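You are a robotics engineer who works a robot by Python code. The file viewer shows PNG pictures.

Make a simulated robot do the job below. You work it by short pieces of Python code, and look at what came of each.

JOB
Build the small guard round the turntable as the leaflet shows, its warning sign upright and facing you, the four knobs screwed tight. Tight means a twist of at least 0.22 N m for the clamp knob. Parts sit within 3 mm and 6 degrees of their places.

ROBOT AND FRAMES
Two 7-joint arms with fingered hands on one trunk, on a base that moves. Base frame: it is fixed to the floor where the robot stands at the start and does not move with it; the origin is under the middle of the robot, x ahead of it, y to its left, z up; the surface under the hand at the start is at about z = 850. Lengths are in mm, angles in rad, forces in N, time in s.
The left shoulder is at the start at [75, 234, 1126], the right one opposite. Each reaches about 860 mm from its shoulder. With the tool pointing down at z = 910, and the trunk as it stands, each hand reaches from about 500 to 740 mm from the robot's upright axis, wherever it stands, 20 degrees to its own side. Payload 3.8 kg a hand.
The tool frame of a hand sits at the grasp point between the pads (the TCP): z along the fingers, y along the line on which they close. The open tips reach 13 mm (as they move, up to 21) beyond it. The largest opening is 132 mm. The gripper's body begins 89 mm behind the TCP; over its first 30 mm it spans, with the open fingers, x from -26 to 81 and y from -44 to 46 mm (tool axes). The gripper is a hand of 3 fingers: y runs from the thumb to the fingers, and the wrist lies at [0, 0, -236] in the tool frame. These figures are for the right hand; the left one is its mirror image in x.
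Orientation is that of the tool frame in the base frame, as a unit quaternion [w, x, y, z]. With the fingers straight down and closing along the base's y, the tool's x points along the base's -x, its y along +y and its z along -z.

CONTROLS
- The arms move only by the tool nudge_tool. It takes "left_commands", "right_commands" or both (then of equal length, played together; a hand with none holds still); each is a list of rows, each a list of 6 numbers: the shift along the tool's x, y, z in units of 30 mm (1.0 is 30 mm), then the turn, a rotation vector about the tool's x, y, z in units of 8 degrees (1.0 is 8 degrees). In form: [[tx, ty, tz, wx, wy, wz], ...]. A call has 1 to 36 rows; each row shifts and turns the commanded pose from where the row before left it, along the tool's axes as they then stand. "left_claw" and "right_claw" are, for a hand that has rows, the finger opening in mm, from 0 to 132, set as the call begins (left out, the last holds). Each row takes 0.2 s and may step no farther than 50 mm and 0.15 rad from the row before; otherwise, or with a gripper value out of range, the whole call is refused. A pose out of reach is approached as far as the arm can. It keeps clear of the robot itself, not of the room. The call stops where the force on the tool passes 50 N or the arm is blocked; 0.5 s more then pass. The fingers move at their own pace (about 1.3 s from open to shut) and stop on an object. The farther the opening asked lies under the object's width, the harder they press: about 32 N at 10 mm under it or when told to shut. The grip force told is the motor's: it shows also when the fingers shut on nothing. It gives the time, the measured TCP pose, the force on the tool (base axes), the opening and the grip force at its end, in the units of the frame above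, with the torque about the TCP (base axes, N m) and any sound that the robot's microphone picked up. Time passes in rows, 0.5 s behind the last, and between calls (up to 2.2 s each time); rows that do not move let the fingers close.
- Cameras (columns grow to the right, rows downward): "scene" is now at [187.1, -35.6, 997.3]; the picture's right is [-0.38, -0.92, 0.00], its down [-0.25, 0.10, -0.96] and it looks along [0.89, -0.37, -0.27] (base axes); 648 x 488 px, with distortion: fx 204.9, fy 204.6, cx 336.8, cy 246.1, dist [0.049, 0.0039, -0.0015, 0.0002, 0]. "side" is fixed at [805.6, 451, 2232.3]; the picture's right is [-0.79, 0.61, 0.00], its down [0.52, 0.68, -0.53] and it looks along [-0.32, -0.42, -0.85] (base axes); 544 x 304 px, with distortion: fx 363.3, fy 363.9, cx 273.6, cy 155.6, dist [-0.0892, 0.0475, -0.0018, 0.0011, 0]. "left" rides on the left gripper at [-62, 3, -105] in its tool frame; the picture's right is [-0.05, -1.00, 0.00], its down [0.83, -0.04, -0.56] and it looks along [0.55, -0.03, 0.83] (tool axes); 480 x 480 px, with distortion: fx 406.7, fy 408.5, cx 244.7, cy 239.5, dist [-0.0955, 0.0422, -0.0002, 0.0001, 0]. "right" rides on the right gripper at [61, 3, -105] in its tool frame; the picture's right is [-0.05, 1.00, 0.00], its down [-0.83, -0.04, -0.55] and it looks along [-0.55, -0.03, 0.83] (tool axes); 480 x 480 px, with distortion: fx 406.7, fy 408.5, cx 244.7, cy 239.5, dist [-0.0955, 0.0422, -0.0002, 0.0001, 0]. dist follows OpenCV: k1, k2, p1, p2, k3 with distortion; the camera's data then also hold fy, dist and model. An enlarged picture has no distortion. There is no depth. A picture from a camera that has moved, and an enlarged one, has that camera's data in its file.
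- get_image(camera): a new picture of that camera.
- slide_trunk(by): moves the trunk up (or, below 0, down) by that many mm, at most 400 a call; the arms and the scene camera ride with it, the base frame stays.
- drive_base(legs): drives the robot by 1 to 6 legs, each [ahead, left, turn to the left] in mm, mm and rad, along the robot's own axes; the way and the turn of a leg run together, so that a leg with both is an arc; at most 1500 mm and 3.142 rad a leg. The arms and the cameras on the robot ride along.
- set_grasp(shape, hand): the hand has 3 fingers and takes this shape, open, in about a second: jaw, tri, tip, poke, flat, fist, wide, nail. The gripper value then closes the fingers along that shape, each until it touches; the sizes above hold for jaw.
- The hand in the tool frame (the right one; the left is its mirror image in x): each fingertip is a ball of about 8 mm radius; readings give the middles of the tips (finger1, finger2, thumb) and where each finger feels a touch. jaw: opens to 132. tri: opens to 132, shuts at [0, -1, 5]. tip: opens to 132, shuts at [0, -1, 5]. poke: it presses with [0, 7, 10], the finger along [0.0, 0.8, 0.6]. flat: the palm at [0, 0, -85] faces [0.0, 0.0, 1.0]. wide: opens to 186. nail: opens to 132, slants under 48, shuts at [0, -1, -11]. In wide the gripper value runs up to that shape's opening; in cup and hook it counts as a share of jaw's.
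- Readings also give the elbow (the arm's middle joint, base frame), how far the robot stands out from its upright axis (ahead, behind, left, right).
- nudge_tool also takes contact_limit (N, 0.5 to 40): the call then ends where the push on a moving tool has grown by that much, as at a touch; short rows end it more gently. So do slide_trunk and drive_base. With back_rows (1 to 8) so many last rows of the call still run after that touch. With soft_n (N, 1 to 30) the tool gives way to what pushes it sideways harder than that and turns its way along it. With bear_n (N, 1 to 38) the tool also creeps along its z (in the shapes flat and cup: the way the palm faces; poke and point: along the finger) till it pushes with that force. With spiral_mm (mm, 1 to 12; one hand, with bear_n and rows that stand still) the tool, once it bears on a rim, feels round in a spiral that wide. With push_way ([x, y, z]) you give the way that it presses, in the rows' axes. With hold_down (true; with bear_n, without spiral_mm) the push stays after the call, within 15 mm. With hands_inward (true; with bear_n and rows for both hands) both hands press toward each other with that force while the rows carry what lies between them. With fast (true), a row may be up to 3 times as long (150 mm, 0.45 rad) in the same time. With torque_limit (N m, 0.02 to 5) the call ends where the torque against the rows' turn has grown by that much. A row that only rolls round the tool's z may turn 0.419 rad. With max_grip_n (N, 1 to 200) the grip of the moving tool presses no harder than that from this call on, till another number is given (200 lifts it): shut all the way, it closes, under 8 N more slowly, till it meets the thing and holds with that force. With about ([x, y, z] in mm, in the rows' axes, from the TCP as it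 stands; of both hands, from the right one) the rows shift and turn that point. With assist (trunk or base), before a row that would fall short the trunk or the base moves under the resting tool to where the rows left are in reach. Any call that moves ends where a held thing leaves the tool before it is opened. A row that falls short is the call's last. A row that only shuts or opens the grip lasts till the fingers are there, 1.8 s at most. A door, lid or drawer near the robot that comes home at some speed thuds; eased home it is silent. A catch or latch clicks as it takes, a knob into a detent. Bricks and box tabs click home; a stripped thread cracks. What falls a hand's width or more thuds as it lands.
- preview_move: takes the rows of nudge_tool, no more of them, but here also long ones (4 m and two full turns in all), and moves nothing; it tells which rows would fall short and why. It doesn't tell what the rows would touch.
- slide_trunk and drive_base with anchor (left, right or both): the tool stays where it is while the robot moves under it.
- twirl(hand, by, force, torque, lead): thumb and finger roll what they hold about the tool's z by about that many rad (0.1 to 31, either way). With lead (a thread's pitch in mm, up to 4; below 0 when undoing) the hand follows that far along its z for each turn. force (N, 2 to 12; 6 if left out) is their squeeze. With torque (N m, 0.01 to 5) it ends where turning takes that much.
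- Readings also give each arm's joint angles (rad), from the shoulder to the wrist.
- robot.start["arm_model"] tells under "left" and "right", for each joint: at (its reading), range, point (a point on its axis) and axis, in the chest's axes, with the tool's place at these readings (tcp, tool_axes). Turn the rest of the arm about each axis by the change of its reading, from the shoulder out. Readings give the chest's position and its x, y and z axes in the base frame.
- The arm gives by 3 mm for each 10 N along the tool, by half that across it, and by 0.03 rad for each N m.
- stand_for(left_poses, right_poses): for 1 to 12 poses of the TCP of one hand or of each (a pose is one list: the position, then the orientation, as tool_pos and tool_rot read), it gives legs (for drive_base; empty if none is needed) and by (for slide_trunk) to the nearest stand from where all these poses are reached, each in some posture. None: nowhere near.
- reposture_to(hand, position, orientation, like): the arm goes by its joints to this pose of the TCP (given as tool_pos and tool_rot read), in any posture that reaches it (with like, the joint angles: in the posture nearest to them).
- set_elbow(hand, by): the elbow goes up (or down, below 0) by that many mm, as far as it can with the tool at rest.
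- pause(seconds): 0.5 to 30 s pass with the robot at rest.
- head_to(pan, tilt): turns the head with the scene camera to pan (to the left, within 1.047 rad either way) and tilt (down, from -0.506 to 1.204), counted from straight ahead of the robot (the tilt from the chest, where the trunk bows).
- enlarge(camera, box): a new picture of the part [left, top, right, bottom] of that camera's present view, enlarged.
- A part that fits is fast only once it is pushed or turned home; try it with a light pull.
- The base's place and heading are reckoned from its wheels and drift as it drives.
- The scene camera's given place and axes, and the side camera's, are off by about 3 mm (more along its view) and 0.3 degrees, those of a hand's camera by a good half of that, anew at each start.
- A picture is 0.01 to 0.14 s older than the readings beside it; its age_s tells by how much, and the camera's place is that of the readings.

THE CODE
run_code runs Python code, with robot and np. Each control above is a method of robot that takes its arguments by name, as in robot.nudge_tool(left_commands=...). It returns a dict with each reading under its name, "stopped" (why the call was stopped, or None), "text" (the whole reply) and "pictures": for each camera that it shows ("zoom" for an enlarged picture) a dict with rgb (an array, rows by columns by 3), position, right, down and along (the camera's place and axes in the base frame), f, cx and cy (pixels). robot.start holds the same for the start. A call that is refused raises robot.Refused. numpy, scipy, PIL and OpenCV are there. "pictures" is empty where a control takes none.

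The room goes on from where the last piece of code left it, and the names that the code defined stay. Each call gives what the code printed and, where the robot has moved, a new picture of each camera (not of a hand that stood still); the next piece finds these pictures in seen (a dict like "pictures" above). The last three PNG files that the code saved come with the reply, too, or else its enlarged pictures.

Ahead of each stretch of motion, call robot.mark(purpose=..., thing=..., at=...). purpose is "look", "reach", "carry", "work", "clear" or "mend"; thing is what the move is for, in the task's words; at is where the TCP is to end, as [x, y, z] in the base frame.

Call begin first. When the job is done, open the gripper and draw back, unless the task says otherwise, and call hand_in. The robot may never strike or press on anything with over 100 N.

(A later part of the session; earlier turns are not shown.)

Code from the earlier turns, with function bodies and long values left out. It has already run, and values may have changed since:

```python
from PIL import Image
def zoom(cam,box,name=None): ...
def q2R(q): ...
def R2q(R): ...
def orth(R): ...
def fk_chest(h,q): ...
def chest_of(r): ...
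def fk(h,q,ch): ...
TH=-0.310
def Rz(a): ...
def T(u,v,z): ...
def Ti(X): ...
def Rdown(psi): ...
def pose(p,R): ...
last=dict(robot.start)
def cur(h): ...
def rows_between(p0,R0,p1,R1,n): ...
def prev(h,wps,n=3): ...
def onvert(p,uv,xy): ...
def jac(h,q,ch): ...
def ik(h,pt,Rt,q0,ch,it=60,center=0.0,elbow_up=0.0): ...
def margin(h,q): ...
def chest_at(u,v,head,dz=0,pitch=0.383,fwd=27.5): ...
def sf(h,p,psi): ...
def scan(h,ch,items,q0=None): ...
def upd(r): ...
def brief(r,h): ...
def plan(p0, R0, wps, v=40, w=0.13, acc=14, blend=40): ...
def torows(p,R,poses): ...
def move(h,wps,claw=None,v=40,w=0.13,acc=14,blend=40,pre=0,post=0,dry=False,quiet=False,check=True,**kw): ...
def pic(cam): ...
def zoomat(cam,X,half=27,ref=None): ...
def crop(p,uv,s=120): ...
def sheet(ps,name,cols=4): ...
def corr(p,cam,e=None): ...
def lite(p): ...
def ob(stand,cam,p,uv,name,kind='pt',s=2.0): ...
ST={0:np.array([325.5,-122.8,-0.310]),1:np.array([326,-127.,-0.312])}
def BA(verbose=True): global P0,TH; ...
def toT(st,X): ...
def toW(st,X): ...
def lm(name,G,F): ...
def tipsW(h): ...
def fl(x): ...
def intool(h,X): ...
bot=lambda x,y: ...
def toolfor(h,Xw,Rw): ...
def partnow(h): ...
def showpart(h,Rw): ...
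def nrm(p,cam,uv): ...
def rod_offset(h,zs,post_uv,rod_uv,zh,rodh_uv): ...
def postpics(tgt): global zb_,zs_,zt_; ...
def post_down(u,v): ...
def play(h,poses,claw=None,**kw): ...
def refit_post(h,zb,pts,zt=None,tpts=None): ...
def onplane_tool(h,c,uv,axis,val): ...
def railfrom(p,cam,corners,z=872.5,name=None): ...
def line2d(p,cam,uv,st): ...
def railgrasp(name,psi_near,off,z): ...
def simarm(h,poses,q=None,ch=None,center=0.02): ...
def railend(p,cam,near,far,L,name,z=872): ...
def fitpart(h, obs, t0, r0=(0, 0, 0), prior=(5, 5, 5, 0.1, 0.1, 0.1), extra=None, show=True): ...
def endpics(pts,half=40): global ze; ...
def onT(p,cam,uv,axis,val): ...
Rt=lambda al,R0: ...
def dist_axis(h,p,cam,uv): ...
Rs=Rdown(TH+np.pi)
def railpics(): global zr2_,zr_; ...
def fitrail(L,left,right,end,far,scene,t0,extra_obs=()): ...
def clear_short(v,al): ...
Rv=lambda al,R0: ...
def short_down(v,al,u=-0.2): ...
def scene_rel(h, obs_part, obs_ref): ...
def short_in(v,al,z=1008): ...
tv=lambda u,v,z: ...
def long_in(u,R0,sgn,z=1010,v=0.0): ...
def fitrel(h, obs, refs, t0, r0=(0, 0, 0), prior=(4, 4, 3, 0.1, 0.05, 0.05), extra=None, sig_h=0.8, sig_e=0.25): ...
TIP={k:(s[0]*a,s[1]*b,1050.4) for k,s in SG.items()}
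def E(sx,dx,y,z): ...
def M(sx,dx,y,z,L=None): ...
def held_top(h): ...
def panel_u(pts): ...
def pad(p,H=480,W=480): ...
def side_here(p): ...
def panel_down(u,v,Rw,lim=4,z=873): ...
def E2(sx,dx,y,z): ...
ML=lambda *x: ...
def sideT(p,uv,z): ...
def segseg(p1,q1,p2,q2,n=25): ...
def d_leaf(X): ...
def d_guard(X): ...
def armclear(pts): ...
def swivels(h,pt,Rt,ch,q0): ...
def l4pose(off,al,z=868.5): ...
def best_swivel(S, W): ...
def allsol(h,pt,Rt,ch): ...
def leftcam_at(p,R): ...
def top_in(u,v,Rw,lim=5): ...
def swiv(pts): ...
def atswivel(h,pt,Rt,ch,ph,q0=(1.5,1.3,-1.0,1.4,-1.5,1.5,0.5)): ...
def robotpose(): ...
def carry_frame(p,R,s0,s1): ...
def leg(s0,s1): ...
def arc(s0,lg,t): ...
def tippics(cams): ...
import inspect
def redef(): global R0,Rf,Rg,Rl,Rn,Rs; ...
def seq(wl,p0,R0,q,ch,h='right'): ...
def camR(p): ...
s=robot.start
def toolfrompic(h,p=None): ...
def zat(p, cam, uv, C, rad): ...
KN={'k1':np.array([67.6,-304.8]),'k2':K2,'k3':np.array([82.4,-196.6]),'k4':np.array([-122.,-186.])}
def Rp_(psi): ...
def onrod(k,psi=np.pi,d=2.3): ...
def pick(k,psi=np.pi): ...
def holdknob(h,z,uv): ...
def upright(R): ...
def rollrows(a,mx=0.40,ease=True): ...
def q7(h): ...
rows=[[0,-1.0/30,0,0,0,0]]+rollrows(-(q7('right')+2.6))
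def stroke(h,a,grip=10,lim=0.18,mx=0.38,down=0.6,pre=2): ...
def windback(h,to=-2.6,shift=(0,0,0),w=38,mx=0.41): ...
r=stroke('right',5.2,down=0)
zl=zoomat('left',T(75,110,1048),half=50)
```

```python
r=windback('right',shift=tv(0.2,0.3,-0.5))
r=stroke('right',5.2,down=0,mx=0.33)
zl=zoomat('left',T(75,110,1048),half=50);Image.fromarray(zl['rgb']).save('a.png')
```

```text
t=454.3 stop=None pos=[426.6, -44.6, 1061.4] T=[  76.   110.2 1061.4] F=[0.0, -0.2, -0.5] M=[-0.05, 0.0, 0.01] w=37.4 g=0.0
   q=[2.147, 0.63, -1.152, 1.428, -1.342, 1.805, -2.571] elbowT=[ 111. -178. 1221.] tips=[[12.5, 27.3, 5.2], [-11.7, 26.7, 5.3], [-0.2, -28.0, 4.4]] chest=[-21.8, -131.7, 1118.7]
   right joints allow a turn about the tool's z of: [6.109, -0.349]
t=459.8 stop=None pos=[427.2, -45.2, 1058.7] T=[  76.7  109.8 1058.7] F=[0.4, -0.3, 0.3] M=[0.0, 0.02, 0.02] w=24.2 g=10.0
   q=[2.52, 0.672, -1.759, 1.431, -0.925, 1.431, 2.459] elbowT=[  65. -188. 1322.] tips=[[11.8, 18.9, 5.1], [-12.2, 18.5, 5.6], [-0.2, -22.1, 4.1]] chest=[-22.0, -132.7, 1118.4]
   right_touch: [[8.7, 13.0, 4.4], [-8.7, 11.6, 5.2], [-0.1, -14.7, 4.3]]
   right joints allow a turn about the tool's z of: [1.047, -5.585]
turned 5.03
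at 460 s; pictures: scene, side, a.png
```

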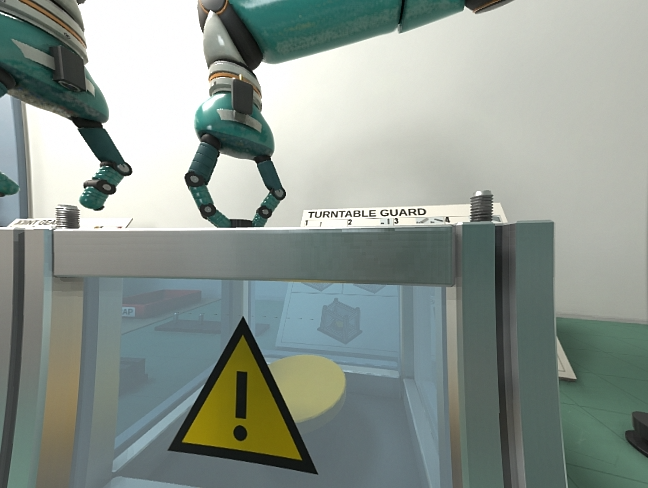

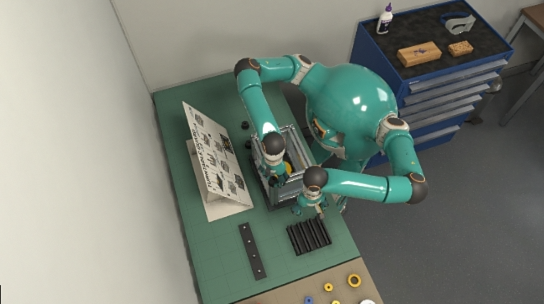

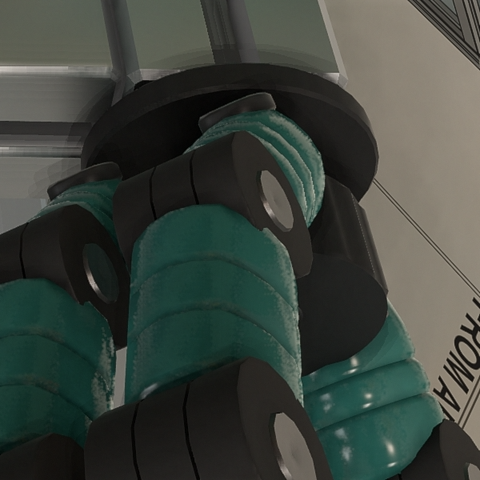

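```python
r=windback('right',to=-2.3,shift=tv(-0.8,0.3,-0.5))
r=stroke('right',4.9,down=0,mx=0.25)
zl=zoomat('left',T(75,110,1048),half=50);Image.fromarray(zl['rgb']).save('a.png')
```

```text
t=464.7 stop=None pos=[425.2, -43.8, 1059.6] T=[  74.4  110.5 1059.6] F=[-0.2, 0.0, -0.3] M=[0.0, 0.04, 0.01] w=37.5 g=0.1
   q=[2.164, 0.632, -1.173, 1.431, -1.33, 1.792, -2.267] elbowT=[ 109. -176. 1222.] tips=[[11.8, 26.9, 4.6], [-12.0, 26.6, 5.1], [0.3, -28.2, 3.8]] chest=[-22.7, -131.6, 1116.4]
   right joints allow a turn about the tool's z of: [5.934, -0.698]
t=469.7 stop=stopped in row 21 (right hand): the torque grew by the amount asked; the commanded pose is now the measured one pos=[424.5, -45.0, 1059.1] T=[  74.1  109.1 1059.1] F=[-1.3, -1.0, 0.3] M=[0.04, -0.01, -0.11] w=22.6 g=9.7
   q=[2.433, 0.684, -1.613, 1.435, -1.026, 1.518, 1.693] elbowT=[  83. -192. 1294.] tips=[[12.1, 16.4, 5.0], [-11.5, 18.7, 5.5], [-0.6, -23.0, 4.5]] chest=[-22.5, -132.6, 1118.1]
   right_touch: [[8.3, 10.8, 4.7], [-9.8, 12.3, 5.3], [-0.8, -16.1, 3.6]]
   right joints allow a turn about the tool's z of: [1.92, -4.712]
   stopped in row 21 (right hand): the torque grew by the amount asked; the commanded pose is now the measured one
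turned 3.96
at 470 s; pictures: scene, right, side, a.png
```

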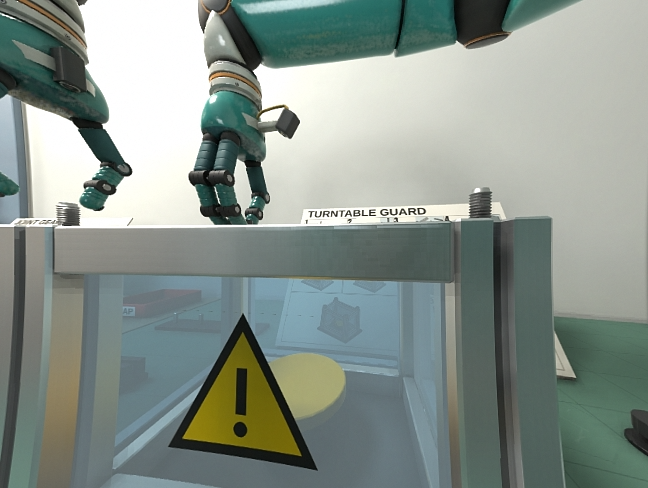

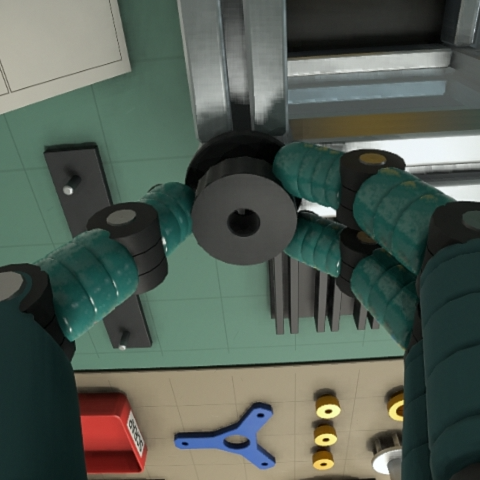

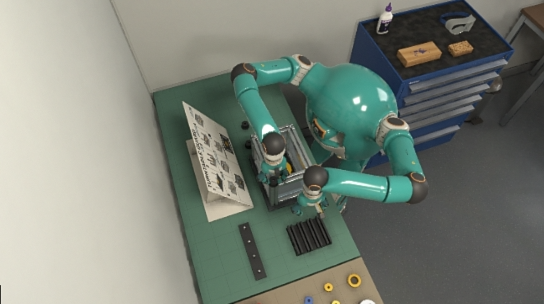

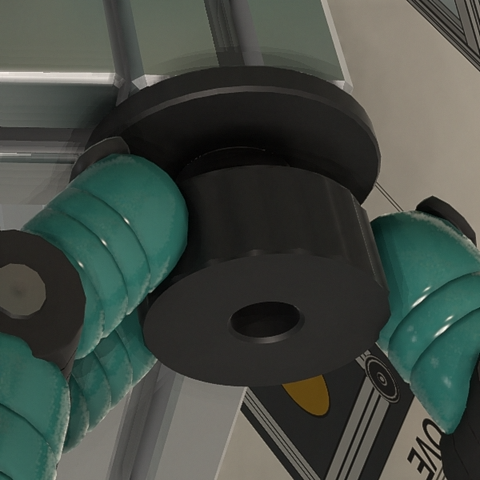

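```python
def tq(h): return last[h+'_ft_torque'][2]
def psi(h): R=cur(h)[1];return np.arctan2(R[1,0],R[0,0])
r=upd(robot.nudge_tool(right_commands=[[0.]*6]*2,right_claw=0,max_grip_n=24));brief(r,'right')
t0_=tq('right');ps0=psi('right')
r=upd(robot.nudge_tool(right_commands=[[0,0,0,0,0,0.035/np.radians(8)]]*22,torque_limit=float(0.33-t0_)));brief(r,'right')
print('turned',ps0-psi('right'))
```

```text
t=470.3 stop=None pos=[424.8, -44.9, 1058.9] T=[  74.4  109.3 1058.9] F=[-0.4, -1.3, -0.2] M=[0.03, 0.06, -0.08] w=23.1 g=23.8
   q=[2.433, 0.684, -1.614, 1.435, -1.026, 1.517, 1.695] elbowT=[  80. -187. 1295.] tips=[[12.1, 16.4, 5.0], [-12.5, 17.2, 2.6], [-0.3, -22.1, 4.1]] chest=[-22.3, -132.6, 1118.0]
   right_touch: [[9.3, 11.6, 4.4], [-8.5, 13.6, 5.5], [0.8, -16.2, 3.4]]
   right joints allow a turn about the tool's z of: [1.92, -4.712]
t=476.3 stop=stopped in row 14 (right hand): the torque grew by the amount asked; the commanded pose is now the measured one pos=[422.1, -48.2, 1057.6] T=[  72.8  105.3 1057.6] F=[-3.0, -3.2, -0.6] M=[-0.01, -0.01, 0.32] w=22.5 g=23.7
   q=[2.47, 0.686, -1.67, 1.442, -0.977, 1.489, 2.112] elbowT=[  78. -190. 1306.] tips=[[12.3, 12.0, 4.0], [-11.8, 19.4, 5.0], [-0.3, -22.1, 4.1]] chest=[-22.4, -132.7, 1118.1]
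   right_touch: [[6.9, 9.0, 4.0], [-11.0, 13.9, 4.7], [-1.8, -16.5, 3.9]]
   right joints allow a turn about the tool's z of: [1.396, -5.236]
   stopped in row 14 (right hand): the torque grew by the amount asked; the commanded pose is now the measured one
turned 0.4312670039700346
at 476 s; pictures: scene, right, side
```

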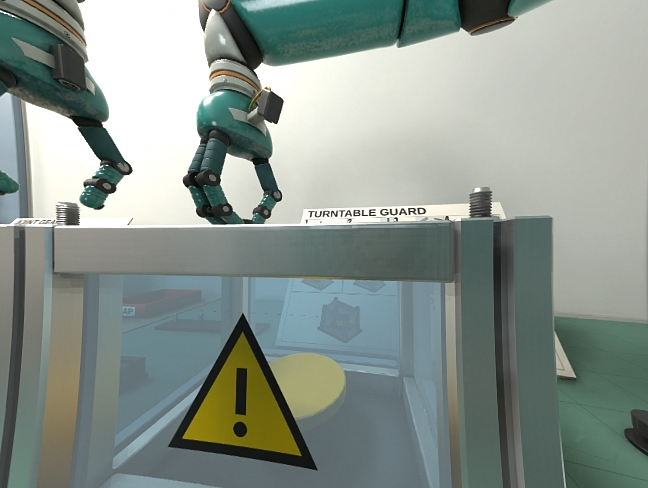

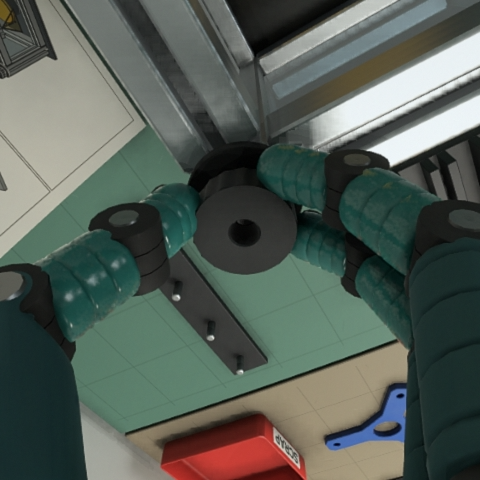

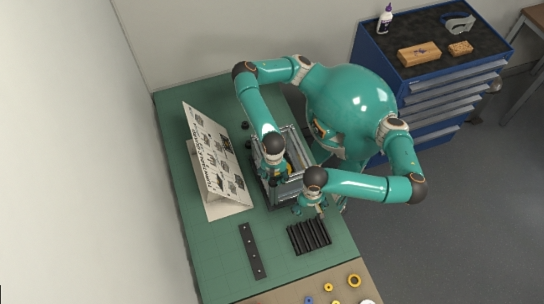

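```python
ps=pic('side');print(Ti(ps['position']))
zc=zoom('side',[330,0,544,180],'a.png')
sh=side_here(ps) if len(inspect.signature(side_here).parameters)==1 else None
```

```text
[ 281.79  699.14 2232.3 ]
at 476 s; pictures: a.png
```

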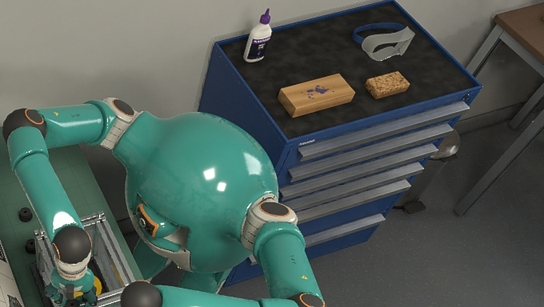

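```python
zh=side_here(zc)
for z in (800,850,900,950,1000): print(z,[onT(zh,'side',uv,2,z)[:2].round(0) for uv in [(215,41),(289,141),(482,85),(391,0)]])
for z in (0,50,100): print(z,[onT(zh,'side',uv,2,z)[:2].round(0) for uv in [(367,240),(225,286)]])
print(robotpose(),s['stands out'],s['text'][:200] if 'text' in s else '')
print(s['robot x, y, heading'])
```

```text
800 [array([-829., -872.]), array([-831., -348.]), array([-1595.,  -355.]), array([-1582.,  -864.])]
850 [array([-790., -818.]), array([-792., -312.]), array([-1530.,  -318.]), array([-1517.,  -810.])]
900 [array([-751., -763.]), array([-754., -275.]), array([-1464.,  -282.]), array([-1452.,  -755.])]
950 [array([-713., -708.]), array([-715., -239.]), array([-1399.,  -245.]), array([-1387.,  -701.])]
1000 [array([-674., -654.]), array([-676., -203.]), array([-1333.,  -209.]), array([-1322.,  -646.])]
0 [array([-1476.,  -285.]), array([-763., -284.])]
50 [array([-1436.,  -263.]), array([-739., -262.])]
100 [array([-1397.,  -241.]), array([-716., -240.])]
[-348.68 -128.34    0.48] [520.0, 280.0, 305.0, 519.0] clock: 0.0
left_tool_pos: [432.9, -73.8, 986.8]
left_tool_rot: [0.0, 0.0, 1.0, 0.001]
left_ft_force: [-0.1, 0.1, -0.3]
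left_ft_torque: [-0.01, 0.02, 0.01]
left_gripper_width: 131.8
left_grip_force: 0.
[1.7, 2.3, 0.003]
at 476 s; pictures: none, as the robot has not moved
```

```python
RNG=np.array(s['arm_model']['right']['range'])
def seqq(wl,p0,R0,q,ch,h='right',verbose=False):
    out=[]
    for nm,wps in wl:
        poses=plan(p0,R0,wps,60,0.3,acc=60);S=simarm(h,poses,q,ch);q=S[-1][0];p0,R0=poses[-1]
        Q=np.array([x[0] for x in S]);mg=np.minimum(Q-RNG[:,0],RNG[:,1]-Q)[:,:6].min(0)
        cl=[armclear(x[2]) for x in S];out.append((nm,round(max(x[1] for x in S),1),round(mg.min(),2),int(mg.argmin())+1,min(c['guard'] for c in cl),min(c['leaf'] for c in cl),round(q[6],2)))
    return out
def job(k,rod,psi=np.pi):
    a,b,_=TIP[rod]
    return [('pick '+k,[(T(*KN[k],1100),Rp_(psi)),(T(*KN[k],873),Rp_(psi))]),('to '+rod,[(T(*KN[k],1105),Rp_(psi)),(T(a,b,1105),Rp_(psi)),(T(a,b,1064),Rp_(psi))])]
p,R=cur('right');q=np.array(last['right_joint angles'])
for st in [(-450,100,0),(-480,150,0),(-480,200,-0.1),(-450,200,-0.2),(-440,250,-0.3),(-500,120,0.1),(-420,200,0.0)]:
    ch=chest_at(*st)
    q1=np.array([2.3,1.0,-1.4,1.6,-1.1,1.6,1.0]);pp=T(0,-100,1130)
    q1=ik('right',pp,Rs,q1,ch,it=80,center=0.02)[0]
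    print(st,seqq(job('k1','C')+job('k3','A')+job('k4','D'),pp,Rs,q1,ch))
```

```text
(-450, 100, 0) [('pick k1', np.float64(0.0), np.float64(0.14), 6, 145, 170, np.float64(-1.12)), ('to C', np.float64(0.0), np.float64(0.16), 6, 170, 198, np.float64(-0.71)), ('pick k3', np.float64(0.0), np.float64(0.24), 6, 48, 157, np.float64(-0.85)), ('to A', np.float64(0.0), np.float64(0.21), 6, 91, 184, np.float64(-0.02)), ('pick k4', np.float64(0.0), np.float64(0.04), 4, 46, 336, np.float64(-0.43)), ('to D', np.float64(0.0), np.float64(0.05), 4, 86, 361, np.float64(-0.36))]
(-480, 150, 0) [('pick k1', np.float64(0.0), np.float64(0.13), 6, 145, 170, np.float64(-1.33)), ('to C', np.float64(0.0), np.float64(0.15), 6, 170, 198, np.float64(-0.89)), ('pick k3', np.float64(0.0), np.float64(0.23), 6, 48, 157, np.float64(-1.05)), ('to A', np.float64(0.0), np.float64(0.19), 6, 91, 184, np.float64(-0.15)), ('pick k4', np.float64(0.0), np.float64(0.19), 4, 46, 336, np.float64(-0.68)), ('to D', np.float64(0.0), np.float64(0.17), 6, 86, 361, np.float64(-0.56))]
(-480, 200, -0.1) [('pick k1', np.float64(0.0), np.float64(0.13), 6, 145, 170, np.float64(-1.52)), ('to C', np.float64(0.0), np.float64(0.15), 6, 167, 198, np.float64(-1.06)), ('pick k3', np.float64(0.0), np.float64(0.22), 6, 48, 157, np.float64(-1.23)), ('to A', np.float64(0.0), np.float64(0.2), 6, 91, 184, np.float64(-0.28)), ('pick k4', np.float64(0.0), np.float64(0.2), 6, 46, 336, np.float64(-0.87)), ('to D', np.float64(0.0), np.float64(0.17), 6, 86, 361, np.float64(-0.74))]
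(-450, 200, -0.2) [('pick k1', np.float64(0.0), np.float64(0.15), 6, 145, 170, np.float64(-1.49)), ('to C', np.float64(0.0), np.float64(0.16), 6, 170, 198, np.float64(-1.04)), ('pick k3', np.float64(0.0), np.float64(0.24), 6, 48, 157, np.float64(-1.2)), ('to A', np.float64(0.0), np.float64(0.22), 6, 91, 184, np.float64(-0.27)), ('pick k4', np.float64(0.0), np.float64(0.23), 6, 46, 336, np.float64(-0.85)), ('to D', np.float64(0.0), np.float64(0.2), 6, 86, 361, np.float64(-0.73))]
(-440, 250, -0.3) [('pick k1', np.float64(0.0), np.float64(0.14), 6, 112, 170, np.float64(-1.71)), ('to C', np.float64(0.0), np.float64(0.13), 6, 133, 198, np.float64(-1.2)), ('pick k3', np.float64(0.0), np.float64(0.22), 6, 48, 157, np.float64(-1.38)), ('to A', np.float64(0.0), np.float64(0.21), 6, 91, 184, np.float64(-0.4)), ('pick k4', np.float64(0.0), np.float64(0.23), 6, 46, 336, np.float64(-1.03)), ('to D', np.float64(0.0), np.float64(0.2), 6, 86, 361, np.float64(-0.91))]
(-500, 120, 0.1) [('pick k1', np.float64(0.0), np.float64(0.12), 6, 145, 170, np.float64(-1.26)), ('to C', np.float64(0.0), np.float64(0.13), 6, 170, 198, np.float64(-0.83)), ('pick k3', np.float64(0.0), np.float64(0.22), 6, 48, 157, np.float64(-0.99)), ('to A', np.float64(0.0), np.float64(0.18), 6, 91, 184, np.float64(-0.1)), ('pick k4', np.float64(0.0), np.float64(0.16), 4, 46, 336, np.float64(-0.59)), ('to D', np.float64(0.0), np.float64(0.16), 6, 86, 361, np.float64(-0.48))]
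(-420, 200, 0.0) [('pick k1', np.float64(0.0), np.float64(0.09), 6, 145, 170, np.float64(-1.39)), ('to C', np.float64(0.0), np.float64(0.1), 6, 157, 198, np.float64(-0.86)), ('pick k3', np.float64(0.0), np.float64(0.19), 6, 48, 157, np.float64(-1.07)), ('to A', np.float64(0.0), np.float64(0.15), 6, 91, 184, np.float64(-0.03)), ('pick k4', np.float64(0.0), np.float64(0.08), 4, 46, 336, np.float64(-0.86)), ('to D', np.float64(0.0), np.float64(0.09), 4, 86, 361, np.float64(-0.62))]
at 476 s; pictures: none, as the robot has not moved
```

```python
p,R=cur('right')
s0=robotpose();s1=np.array([-465,170,-0.15]);lg=leg(s0,s1);print(lg)
for t_ in (0.25,0.5,0.75,1): 
    sm=arc(s0,lg,t_);print(sm.round(2),Ti(carry_frame(p,R,s0,sm)[0]).round(0))
robot.mark(purpose='clear',thing='clamp knob',at=(p+[0,0,55]).tolist())
r=move('right',[(p+[0,0,55],R)],claw=46,v=25,acc=10,pre=2,max_grip_n=15)
zl=zoomat('left',T(75,110,1048),half=50);Image.fromarray(zl['rgb']).save('a.png')
```

```text
[-66.89264389213608, 318.62191939227864, -0.6296728359826711]
[-395.11  -61.6     0.32] [  58.  103. 1058.]
[-430.52   11.6     0.16] [  43.  103. 1058.]
[-454.     89.44    0.01] [  28.  106. 1058.]
[-465.    170.     -0.15] [  13.  111. 1058.]
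t=479.6 stop=None pos=[422.5, -47.3, 1112.7] T=[  72.9  106.3 1112.7] F=[-0.6, 0.4, 0.4] M=[0.06, 0.01, 0.0] w=47.1 g=0.1
   q=[2.536, 0.679, -1.637, 1.337, -0.935, 1.6, 2.082] elbowT=[  61. -189. 1323.] tips=[[12.0, 31.4, 4.9], [-12.4, 31.0, 5.2], [-0.1, -32.0, 4.1]] chest=[-22.4, -132.4, 1118.0]
   right joints allow a turn about the tool's z of: [1.222, -5.236]
at 480 s; pictures: scene, right, side, a.png
```

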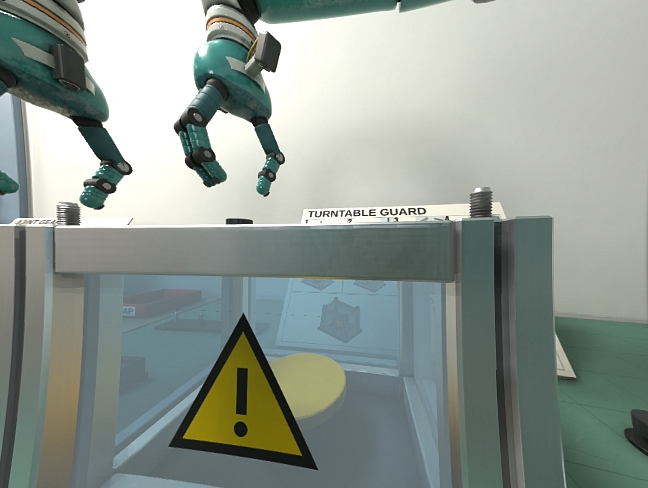

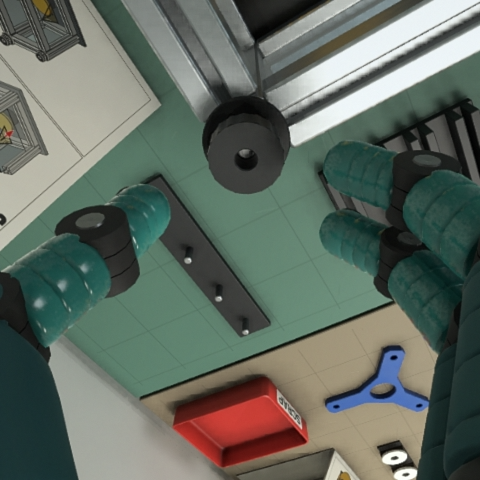

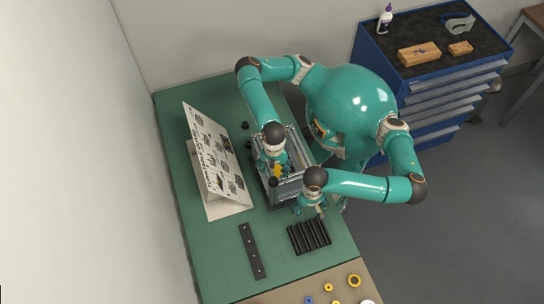

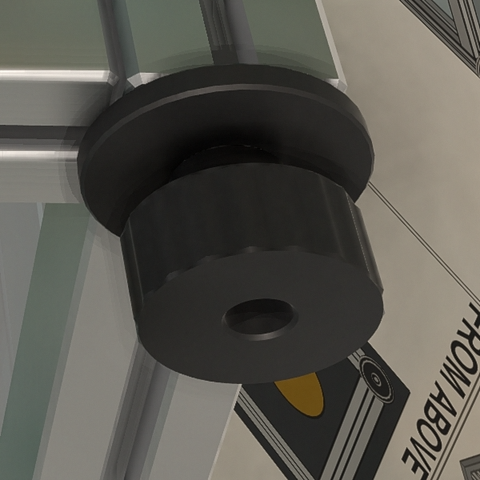

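```python
robot.mark(purpose='reach',thing='clamp knob',at=T(*KN['k1'],873).tolist())
r=upd(robot.drive_base(legs=[lg],anchor='left'));print(r['stopped']);brief(r,'right');print(robotpose(),Ti(cur('left')[0]))
tp_=tippics({'scene':'ACD','left':'A'})
```

```text
None
t=486.9 stop=None pos=[364.4, -22.4, 1113.0] T=[   9.9  111.9 1113. ] F=[-0.5, 0.5, 0.8] M=[0.05, -0.01, -0.02] w=47.1 g=0.1
   q=[2.536, 0.677, -1.637, 1.333, -0.935, 1.602, 2.08] elbowT=[-173. -119. 1323.] tips=[[12.0, 31.4, 4.9], [-12.4, 31.0, 5.2], [-0.1, -32.0, 4.1]] chest=[-45.6, 174.9, 1118.7]
[-467.22  178.18   -0.16] [   2.29  273.33 1084.4 ]
at 487 s; pictures: scene, right, left, side, a.png
```

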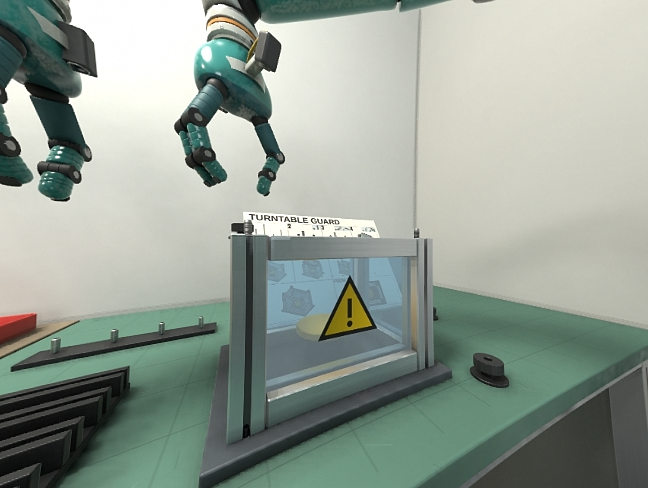

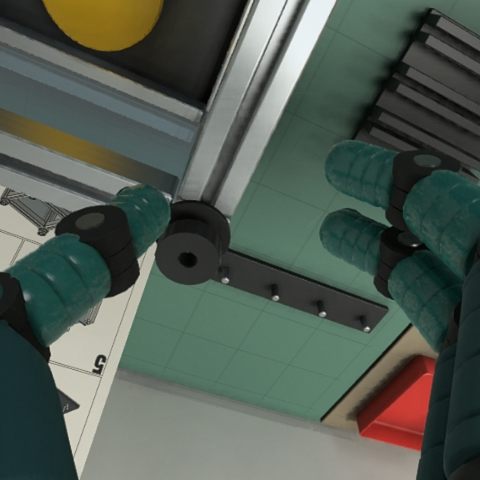

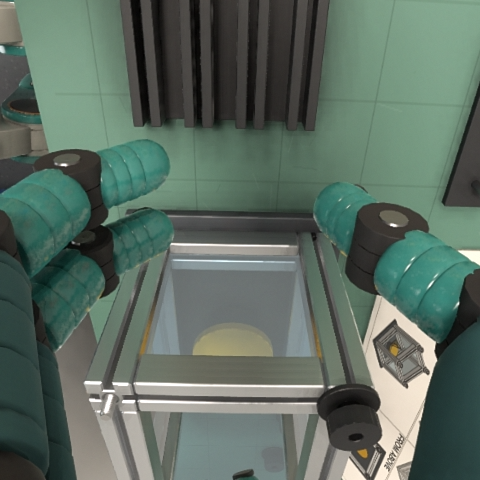

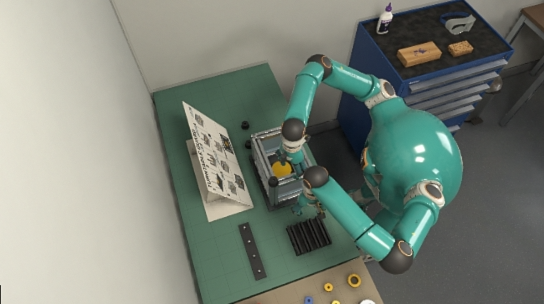

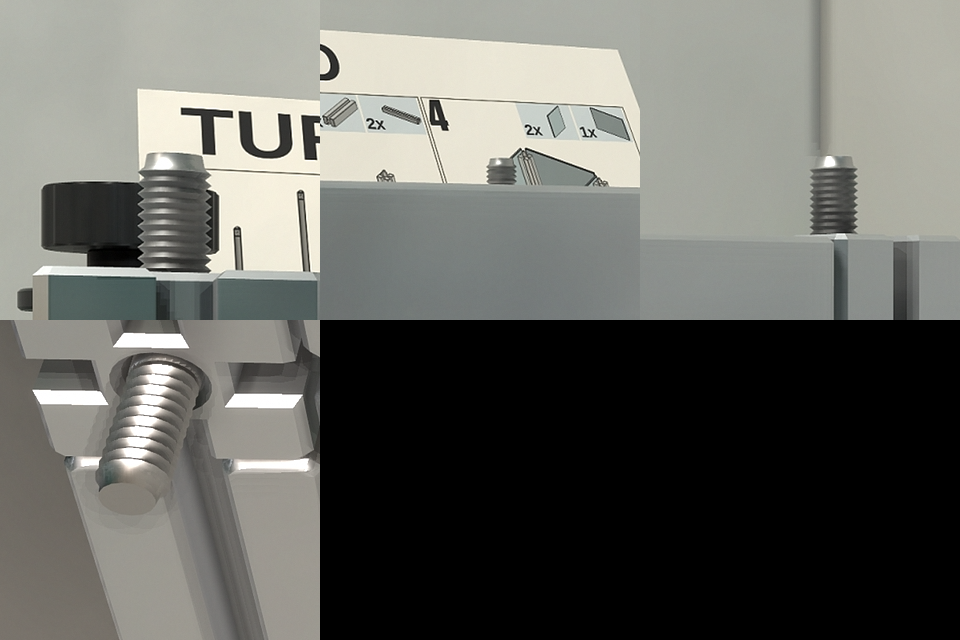

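```python
ST[4]=ST[3].copy()
for (cam,k),uv in {('scene','A'):(174,154),('scene','C'):(501,158),('scene','D'):(833,156),('left','A'):(126,498)}.items():
    ob(4,cam,tp_[cam,k],uv,k+'.tip')
BA();redef()
print(robotpose(),Ti(cur('right')[0]),Ti(cur('left')[0]))
pr=pic('right');print('knob B',onT(pr,'right',(187.5,260),2,1060.5).round(1));pl=pic('left');print(onT(pl,'left',(355,436),2,1060.5).round(1))
zk4=zoom('scene',[455,340,525,393],'a.png')
print('psi now',psi('right')-TH-np.pi)
```

```text
{'a': 75.0, 'b': 109.8, 'zt': 1050.6, 'zs': 1036.4, 'zp': 862.7, 'pin': 11.8, 'zpin': 868.7}
scene [ 0.61 -0.77 -4.85] [-1.54  1.12 -0.21] +- [0.41 0.59 0.34]
left [-0.2   1.02  2.07] [-1.85  2.03  1.75] +- [0.34 0.41 0.55]
right [-0.21 -0.2   2.79] [ 0.25 -1.22 -1.92] +- [0.68 0.74 1.06]
side [ 0.15  0.11 -1.51] [ 0.21  0.39 -1.33] +- [1.87 1.88 3.17]
stand 0 [ 323.74 -122.68] -0.3128 +- [0.32 0.32] 0.0012
stand 1 [ 322.72 -125.22] -0.3198 +- [0.29 0.31] 0.0008
stand 2 [ 319.84 -124.09] -0.3079 +- [0.45 0.34] 0.002
stand 3 [ 320.25 -125.58] -0.3167 +- [0.37 0.4 ] 0.0028
stand 4 [ 314.98 -126.25] -0.3256 +- [0.38 0.47] 0.0027
P1 [ 220.04  179.89 1032.7 ] +- [0.36 0.4  0.72]
P2 [ 220.16  240.15 1032.5 ] +- [0.4  0.58 0.76]
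P3 [ 221.25  300.61 1032.93] +- [0.42 0.59 0.77]
k1 [  67.55 -304.79  874.16] +- [0.49 0.5  0.69]
k3 [  82.36 -196.53  873.97] +- [0.56 0.66 0.81]
big residuals [(1, 'left', 'B.base', array([ 0.5 , -0.93])), (1, 'left', 'C.base', array([ 0.08, -0.85])), (0, 'left', 'D.base', array([-1.06,  0.13])), (0, 'side', 'C.tip', array([-1.07, -0.95])), (0, 'side', 'P2', array([0.86, 1.03])), (0, 'side', 'P3', array([-0.47,  1.09])), (1, 'left', 'C.tip', array([ 0.83, -0.57])), (1, 'left', 'B.tip', array([-1.09,  0.7 ])), (1, 'left', 'A.base', array([-0.47, -0.98])), (1, 'left', 'A.pu', array([ 0.01, -1.02])), (1, 'left', 'A.base', array([-0.03,  1.39])), (1, 'left', 'A.pu', array([0.21, 1.25])), (1, 'left', 'A.tip', array([1.54, 0.1 ])), (2, 'left', 'A.tip', array([ 1.03, -0.68])), (3, 'left', 'B.tip', array([0.15, 1.09]))]
[-464.14  176.25   -0.15] [  13.61  114.2  1113.  ] [   4.51  275.57 1084.4 ]
knob B [  74.8  111.5 1060.5]
[  74.9  110.  1060.5]
psi now -5.81144086153352
at 487 s; pictures: a.png
```

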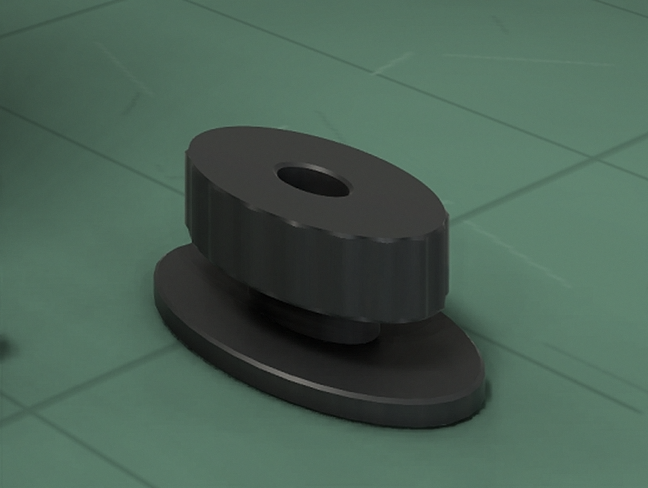

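```python
KN['k4']=onT(zk4,'scene',(314,181),2,874)[:2];print(KN['k4'])
p,R=cur('right')
pg=T(*KN['k1'],873)
wps=[(T(40,-110,1112),Rp_(1.75),40),(T(66,-290,1060),Rp_(2.7),60),(pg+[0,0,60],Rs,20),(pg+[0,0,28],Rs)]
poses=move('right',wps,v=36,w=0.145,acc=10,dry=True)
for (pp,RR),(q,e,pts) in zip(poses,simarm('right',poses)): print(Ti(pp).round(0),round(e,1),armclear(pts),q.round(2))
```

```text
[-122.14 -185.81]
23 rows every row is in reach
[  14.  107. 1113.] 0.0 {'leaf': 336, 'guard': 215, 'wall': 408} [ 2.53  0.69 -1.63  1.34 -0.95  1.61  2.04]
[  16.   94. 1113.] 0.0 {'leaf': 335, 'guard': 214, 'wall': 407} [ 2.51  0.72 -1.62  1.36 -0.96  1.62  1.95]
[  18.   73. 1113.] 0.0 {'leaf': 333, 'guard': 213, 'wall': 404} [ 2.49  0.77 -1.6   1.38 -0.99  1.63  1.81]
[  21.   48. 1113.] 0.0 {'leaf': 331, 'guard': 211, 'wall': 402} [ 2.46  0.83 -1.58  1.4  -1.01  1.65  1.64]
[  24.   23. 1113.] 0.0 {'leaf': 329, 'guard': 211, 'wall': 399} [ 2.44  0.88 -1.57  1.42 -1.04  1.67  1.47]
[  27.   -1. 1112.] 0.0 {'leaf': 327, 'guard': 211, 'wall': 396} [ 2.41  0.93 -1.55  1.42 -1.06  1.69  1.29]
[  30.  -26. 1112.] 0.0 {'leaf': 324, 'guard': 212, 'wall': 393} [ 2.39  0.98 -1.54  1.42 -1.08  1.71  1.1 ]
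[  33.  -51. 1112.] 0.0 {'leaf': 322, 'guard': 214, 'wall': 390} [ 2.37  1.02 -1.53  1.42 -1.1   1.73  0.91]
[  36.  -76. 1112.] 0.0 {'leaf': 320, 'guard': 216, 'wall': 387} [ 2.35  1.06 -1.52  1.4  -1.12  1.74  0.72]
[  39. -101. 1111.] 0.0 {'leaf': 317, 'guard': 218, 'wall': 380} [ 2.33  1.1  -1.51  1.38 -1.14  1.76  0.52]
[  42. -127. 1107.] 0.0 {'leaf': 311, 'guard': 219, 'wall': 369} [ 2.3   1.13 -1.51  1.36 -1.17  1.77  0.32]
[  46. -153. 1099.] 0.0 {'leaf': 303, 'guard': 219, 'wall': 360} [ 2.27  1.17 -1.51  1.34 -1.19  1.77  0.11]
[  50. -180. 1092.] 0.0 {'leaf': 296, 'guard': 220, 'wall': 352} [ 2.24  1.19 -1.51  1.3  -1.21  1.76 -0.1 ]
[  54. -207. 1084.] 0.0 {'leaf': 288, 'guard': 220, 'wall': 345} [ 2.22  1.21 -1.51  1.26 -1.24  1.76 -0.31]
[  58. -234. 1076.] 0.0 {'leaf': 280, 'guard': 221, 'wall': 340} [ 2.19  1.23 -1.51  1.2  -1.26  1.76 -0.53]
[  62. -259. 1067.] 0.0 {'leaf': 271, 'guard': 220, 'wall': 337} [ 2.16  1.24 -1.52  1.14 -1.28  1.75 -0.74]
[  64. -279. 1051.] 0.0 {'leaf': 260, 'guard': 218, 'wall': 333} [ 2.13  1.24 -1.52  1.11 -1.29  1.72 -0.93]
[  66. -291. 1026.] 0.0 {'leaf': 245, 'guard': 212, 'wall': 327} [ 2.08  1.25 -1.52  1.11 -1.3   1.68 -1.09]
[  67. -298.  994.] 0.0 {'leaf': 228, 'guard': 203, 'wall': 322} [ 2.02  1.26 -1.53  1.13 -1.31  1.61 -1.21]
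[  67. -302.  959.] 0.0 {'leaf': 211, 'guard': 184, 'wall': 317} [ 1.95  1.26 -1.53  1.15 -1.32  1.54 -1.33]
[  68. -304.  930.] 0.0 {'leaf': 197, 'guard': 169, 'wall': 315} [ 1.9   1.26 -1.54  1.16 -1.32  1.49 -1.42]
[  68. -305.  911.] 0.0 {'leaf': 188, 'guard': 160, 'wall': 314} [ 1.87  1.25 -1.54  1.17 -1.33  1.45 -1.42]
[  68. -305.  901.] 0.0 {'leaf': 183, 'guard': 155, 'wall': 314} [ 1.85  1.25 -1.54  1.17 -1.33  1.43 -1.42]
at 487 s; pictures: scene, side
```

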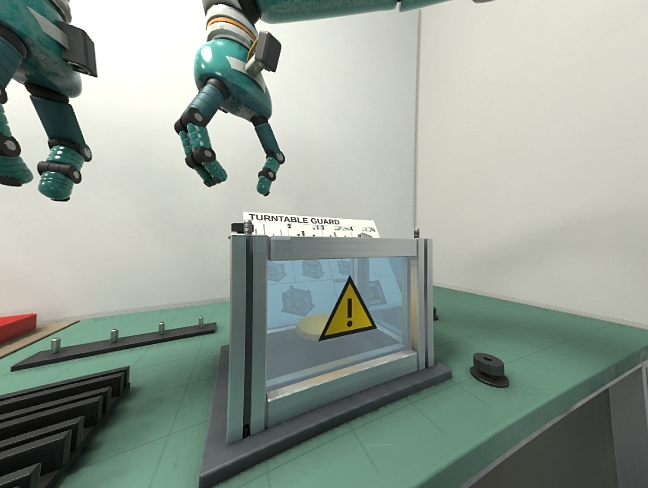

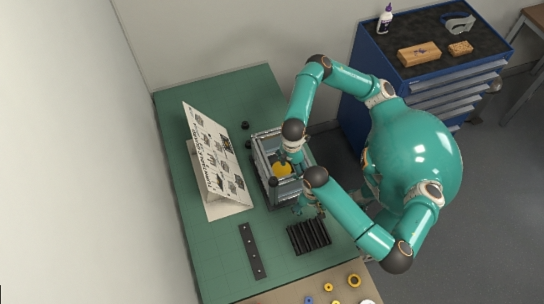

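```python
r=move('right',wps,claw=44,v=36,w=0.145,acc=10)
zk=zoom('right',[170,100,320,250],'b.png')
```

```text
t=492.0 stop=None pos=[280.8, -435.5, 900.7] T=[  66.5 -303.9  900.7] F=[0.2, 0.2, 0.1] M=[-0.02, 0.01, -0.03] w=43.5 g=0.1
   q=[1.817, 1.262, -1.484, 1.19, -1.361, 1.443, -1.408] elbowT=[-232. -322. 1167.] tips=[[13.1, 30.2, 6.5], [-11.9, 30.5, 4.4], [0.5, -30.9, 3.8]] chest=[-45.5, 175.2, 1119.0]
   right joints allow a turn about the tool's z of: [4.363, -1.571]
at 492 s; pictures: scene, right, side, b.png
```

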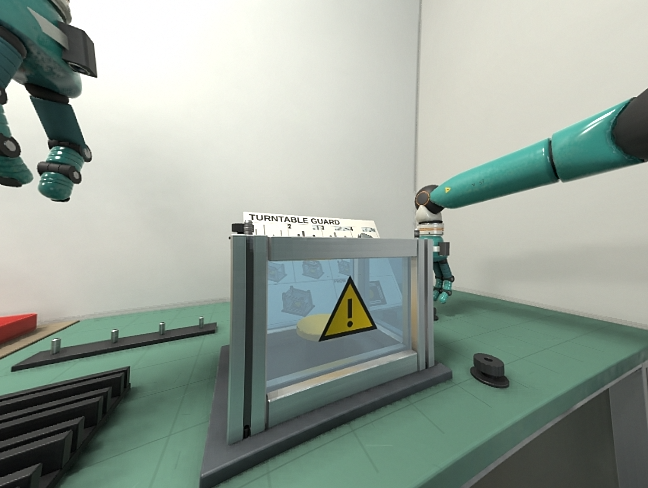

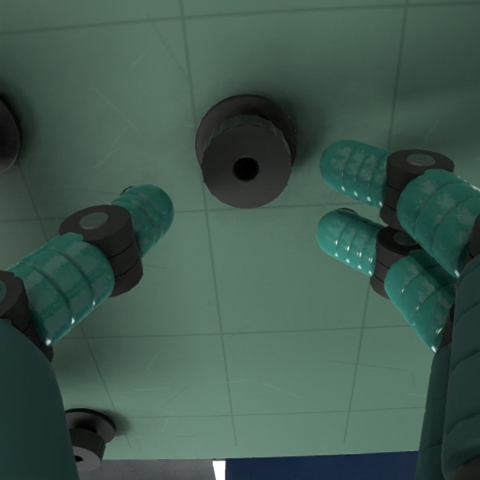

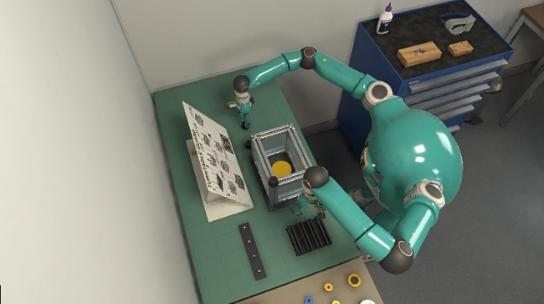

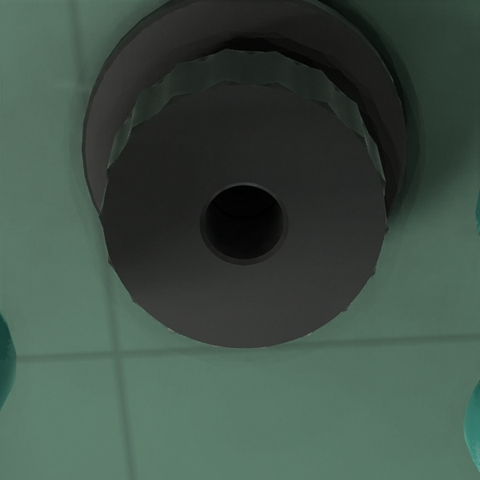

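```python
def takeknob(uv,Rk,z=872.5):
    global zk
    X=onT(zk,'right',uv,2,874);print(X)
    pg=T(X[0],X[1],z)+Rk[:,1]*0.8
    robot.mark(purpose='reach',thing='clamp knob',at=pg.tolist())
    r=move('right',[(pg+[0,0,16],Rk),(pg,Rk)],v=5,acc=3,contact_limit=4)
    if not r['stopped']:
        r=upd(robot.nudge_tool(right_commands=[[0.]*6]*3,right_claw=0,max_grip_n=12));brief(r,'right')
    zk=zoom('right',[160,130,330,300],'b.png')
takeknob((244.5,223.5),Rs)
```

```text
[  68.07 -304.37  874.  ]
t=493.8 stop=None pos=[282.3, -438.8, 872.0] T=[  69.  -306.6  872. ] F=[-0.3, -0.4, 0.2] M=[-0.01, 0.02, 0.0] w=43.5 g=0.0
   q=[1.772, 1.223, -1.491, 1.148, -1.372, 1.407, -1.424] elbowT=[-225. -320. 1152.] tips=[[13.1, 30.2, 6.5], [-11.9, 30.5, 4.4], [0.5, -30.9, 3.8]] chest=[-45.4, 175.2, 1119.0]
   right joints allow a turn about the tool's z of: [4.538, -1.571]
t=495.3 stop=None pos=[282.0, -438.9, 872.1] T=[  68.8 -306.8  872.1] F=[-0.1, 0.7, 0.3] M=[-0.03, 0.0, 0.01] w=25.4 g=12.0
   q=[1.772, 1.223, -1.491, 1.148, -1.372, 1.407, -1.424] elbowT=[-225. -320. 1152.] tips=[[12.3, 18.1, 5.0], [-12.1, 18.9, 5.7], [0.1, -20.5, 4.5]] chest=[-45.4, 175.2, 1119.0]
   right_touch: [[8.2, 13.7, 5.1], [-8.5, 14.5, 4.9], [1.5, -14.4, 3.6]]
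   right joints allow a turn about the tool's z of: [4.538, -1.571]
at 495 s; pictures: scene, right, side, b.png
```

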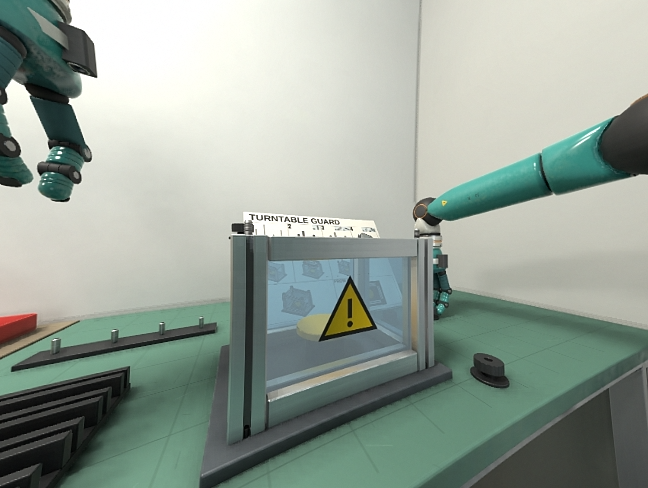

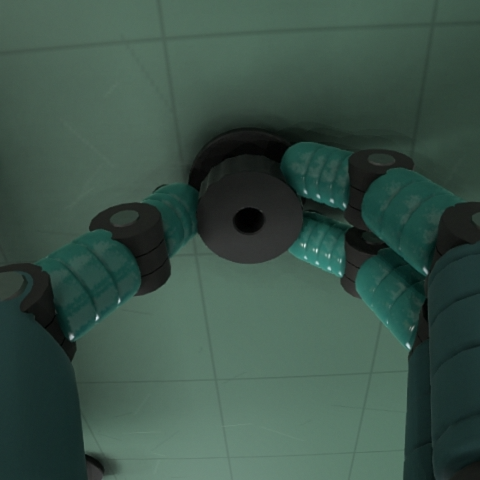

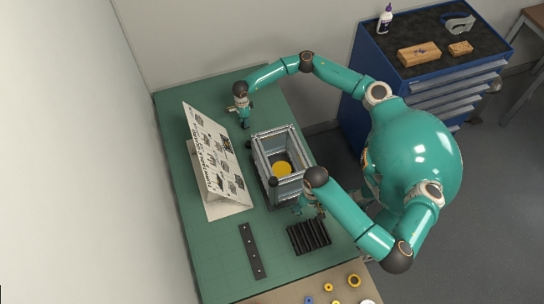

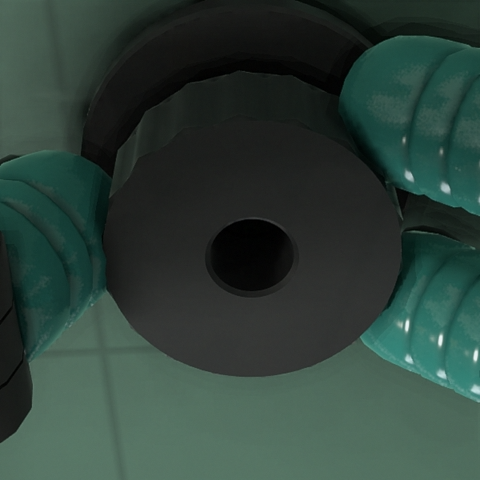

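```python
holdknob('right',zk,(252,257))
p,R=cur('right');RA=Rp_(5.55)
pf,Rf_=toolfor('right',T(*TIP['A'][:2],1059),RA)
wps=[(p+[0,0,60],R,25),(T(60,-275,1100),Rp_(3.95),70),(T(-68,85,1108),Rf_,50),(pf+[0,0,18],Rf_,10),(pf,Rf_)]
poses=move('right',wps,v=36,w=0.14,acc=8,dry=True)
for (pp,RR),(q,e,pts) in zip(poses,simarm('right',poses)): print(Ti(pp).round(0),round(e,1),armclear(pts),q.round(2))
```

```text
held [-0.    0.24 22.1 ] [2.95 5.59 0.01]
24 rows every row is in reach
[  69. -307.  880.] 0.0 {'leaf': 171, 'guard': 148, 'wall': 314} [ 1.78  1.23 -1.49  1.15 -1.37  1.42 -1.43]
[  69. -307.  896.] 0.0 {'leaf': 178, 'guard': 154, 'wall': 315} [ 1.81  1.24 -1.49  1.15 -1.37  1.45 -1.43]
[  69. -307.  919.] 0.0 {'leaf': 190, 'guard': 165, 'wall': 315} [ 1.85  1.25 -1.48  1.15 -1.36  1.49 -1.43]
[  68. -304.  947.] 0.0 {'leaf': 204, 'guard': 178, 'wall': 316} [ 1.89  1.26 -1.47  1.15 -1.35  1.55 -1.5 ]
[  66. -298.  976.] 0.0 {'leaf': 219, 'guard': 192, 'wall': 318} [ 1.94  1.26 -1.46  1.15 -1.35  1.61 -1.62]
[  65. -293. 1004.] 0.0 {'leaf': 234, 'guard': 203, 'wall': 321} [ 1.99  1.26 -1.45  1.14 -1.34  1.66 -1.75]
[  63. -288. 1033.] 0.0 {'leaf': 250, 'guard': 212, 'wall': 326} [ 2.04  1.26 -1.44  1.12 -1.34  1.72 -1.89]
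[  62. -281. 1060.] 0.0 {'leaf': 267, 'guard': 216, 'wall': 331} [ 2.09  1.25 -1.43  1.1  -1.34  1.77 -2.02]
[  57. -268. 1081.] 0.0 {'leaf': 283, 'guard': 219, 'wall': 334} [ 2.13  1.24 -1.42  1.12 -1.32  1.81 -2.12]
[  51. -249. 1094.] 0.0 {'leaf': 297, 'guard': 223, 'wall': 336} [ 2.16  1.25 -1.41  1.17 -1.31  1.83 -2.2 ]
[  42. -223. 1101.] 0.0 {'leaf': 308, 'guard': 226, 'wall': 336} [ 2.18  1.25 -1.4   1.26 -1.28  1.84 -2.24]
[  31. -193. 1102.] 0.0 {'leaf': 317, 'guard': 228, 'wall': 336} [ 2.19  1.26 -1.39  1.37 -1.25  1.83 -2.27]
[  20. -162. 1103.] 0.0 {'leaf': 326, 'guard': 224, 'wall': 338} [ 2.2   1.25 -1.38  1.46 -1.22  1.82 -2.3 ]
[   9. -131. 1103.] 0.0 {'leaf': 336, 'guard': 220, 'wall': 343} [ 2.22  1.23 -1.36  1.54 -1.2   1.81 -2.33]
[  -2. -100. 1104.] 0.0 {'leaf': 345, 'guard': 216, 'wall': 351} [ 2.23  1.2  -1.34  1.6  -1.17  1.8  -2.37]
[ -13.  -68. 1105.] 0.0 {'leaf': 355, 'guard': 213, 'wall': 360} [ 2.24  1.16 -1.33  1.66 -1.15  1.78 -2.41]
[ -24.  -37. 1105.] 0.0 {'leaf': 364, 'guard': 211, 'wall': 372} [ 2.26  1.12 -1.31  1.7  -1.13  1.77 -2.46]
[ -35.   -6. 1106.] 0.0 {'leaf': 374, 'guard': 208, 'wall': 387} [ 2.27  1.06 -1.29  1.73 -1.11  1.76 -2.5 ]
[ -47.   25. 1107.] 0.0 {'leaf': 384, 'guard': 202, 'wall': 404} [ 2.29  1.   -1.27  1.75 -1.1   1.75 -2.55]
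[ -58.   56. 1107.] 0.0 {'leaf': 394, 'guard': 195, 'wall': 423} [ 2.3   0.93 -1.25  1.75 -1.09  1.74 -2.61]
[ -67.   83. 1107.] 0.0 {'leaf': 402, 'guard': 189, 'wall': 443} [ 2.31  0.86 -1.24  1.75 -1.09  1.73 -2.65]
[ -74.  104. 1101.] 0.0 {'leaf': 404, 'guard': 185, 'wall': 458} [ 2.32  0.81 -1.24  1.76 -1.09  1.71 -2.62]
[ -75.  110. 1089.] 0.0 {'leaf': 400, 'guard': 181, 'wall': 461} [ 2.31  0.8  -1.25  1.78 -1.11  1.69 -2.6 ]
[ -75.  110. 1081.] 0.0 {'leaf': 396, 'guard': 178, 'wall': 459} [ 2.3   0.8  -1.25  1.79 -1.12  1.67 -2.59]
at 495 s; pictures: scene, side
```

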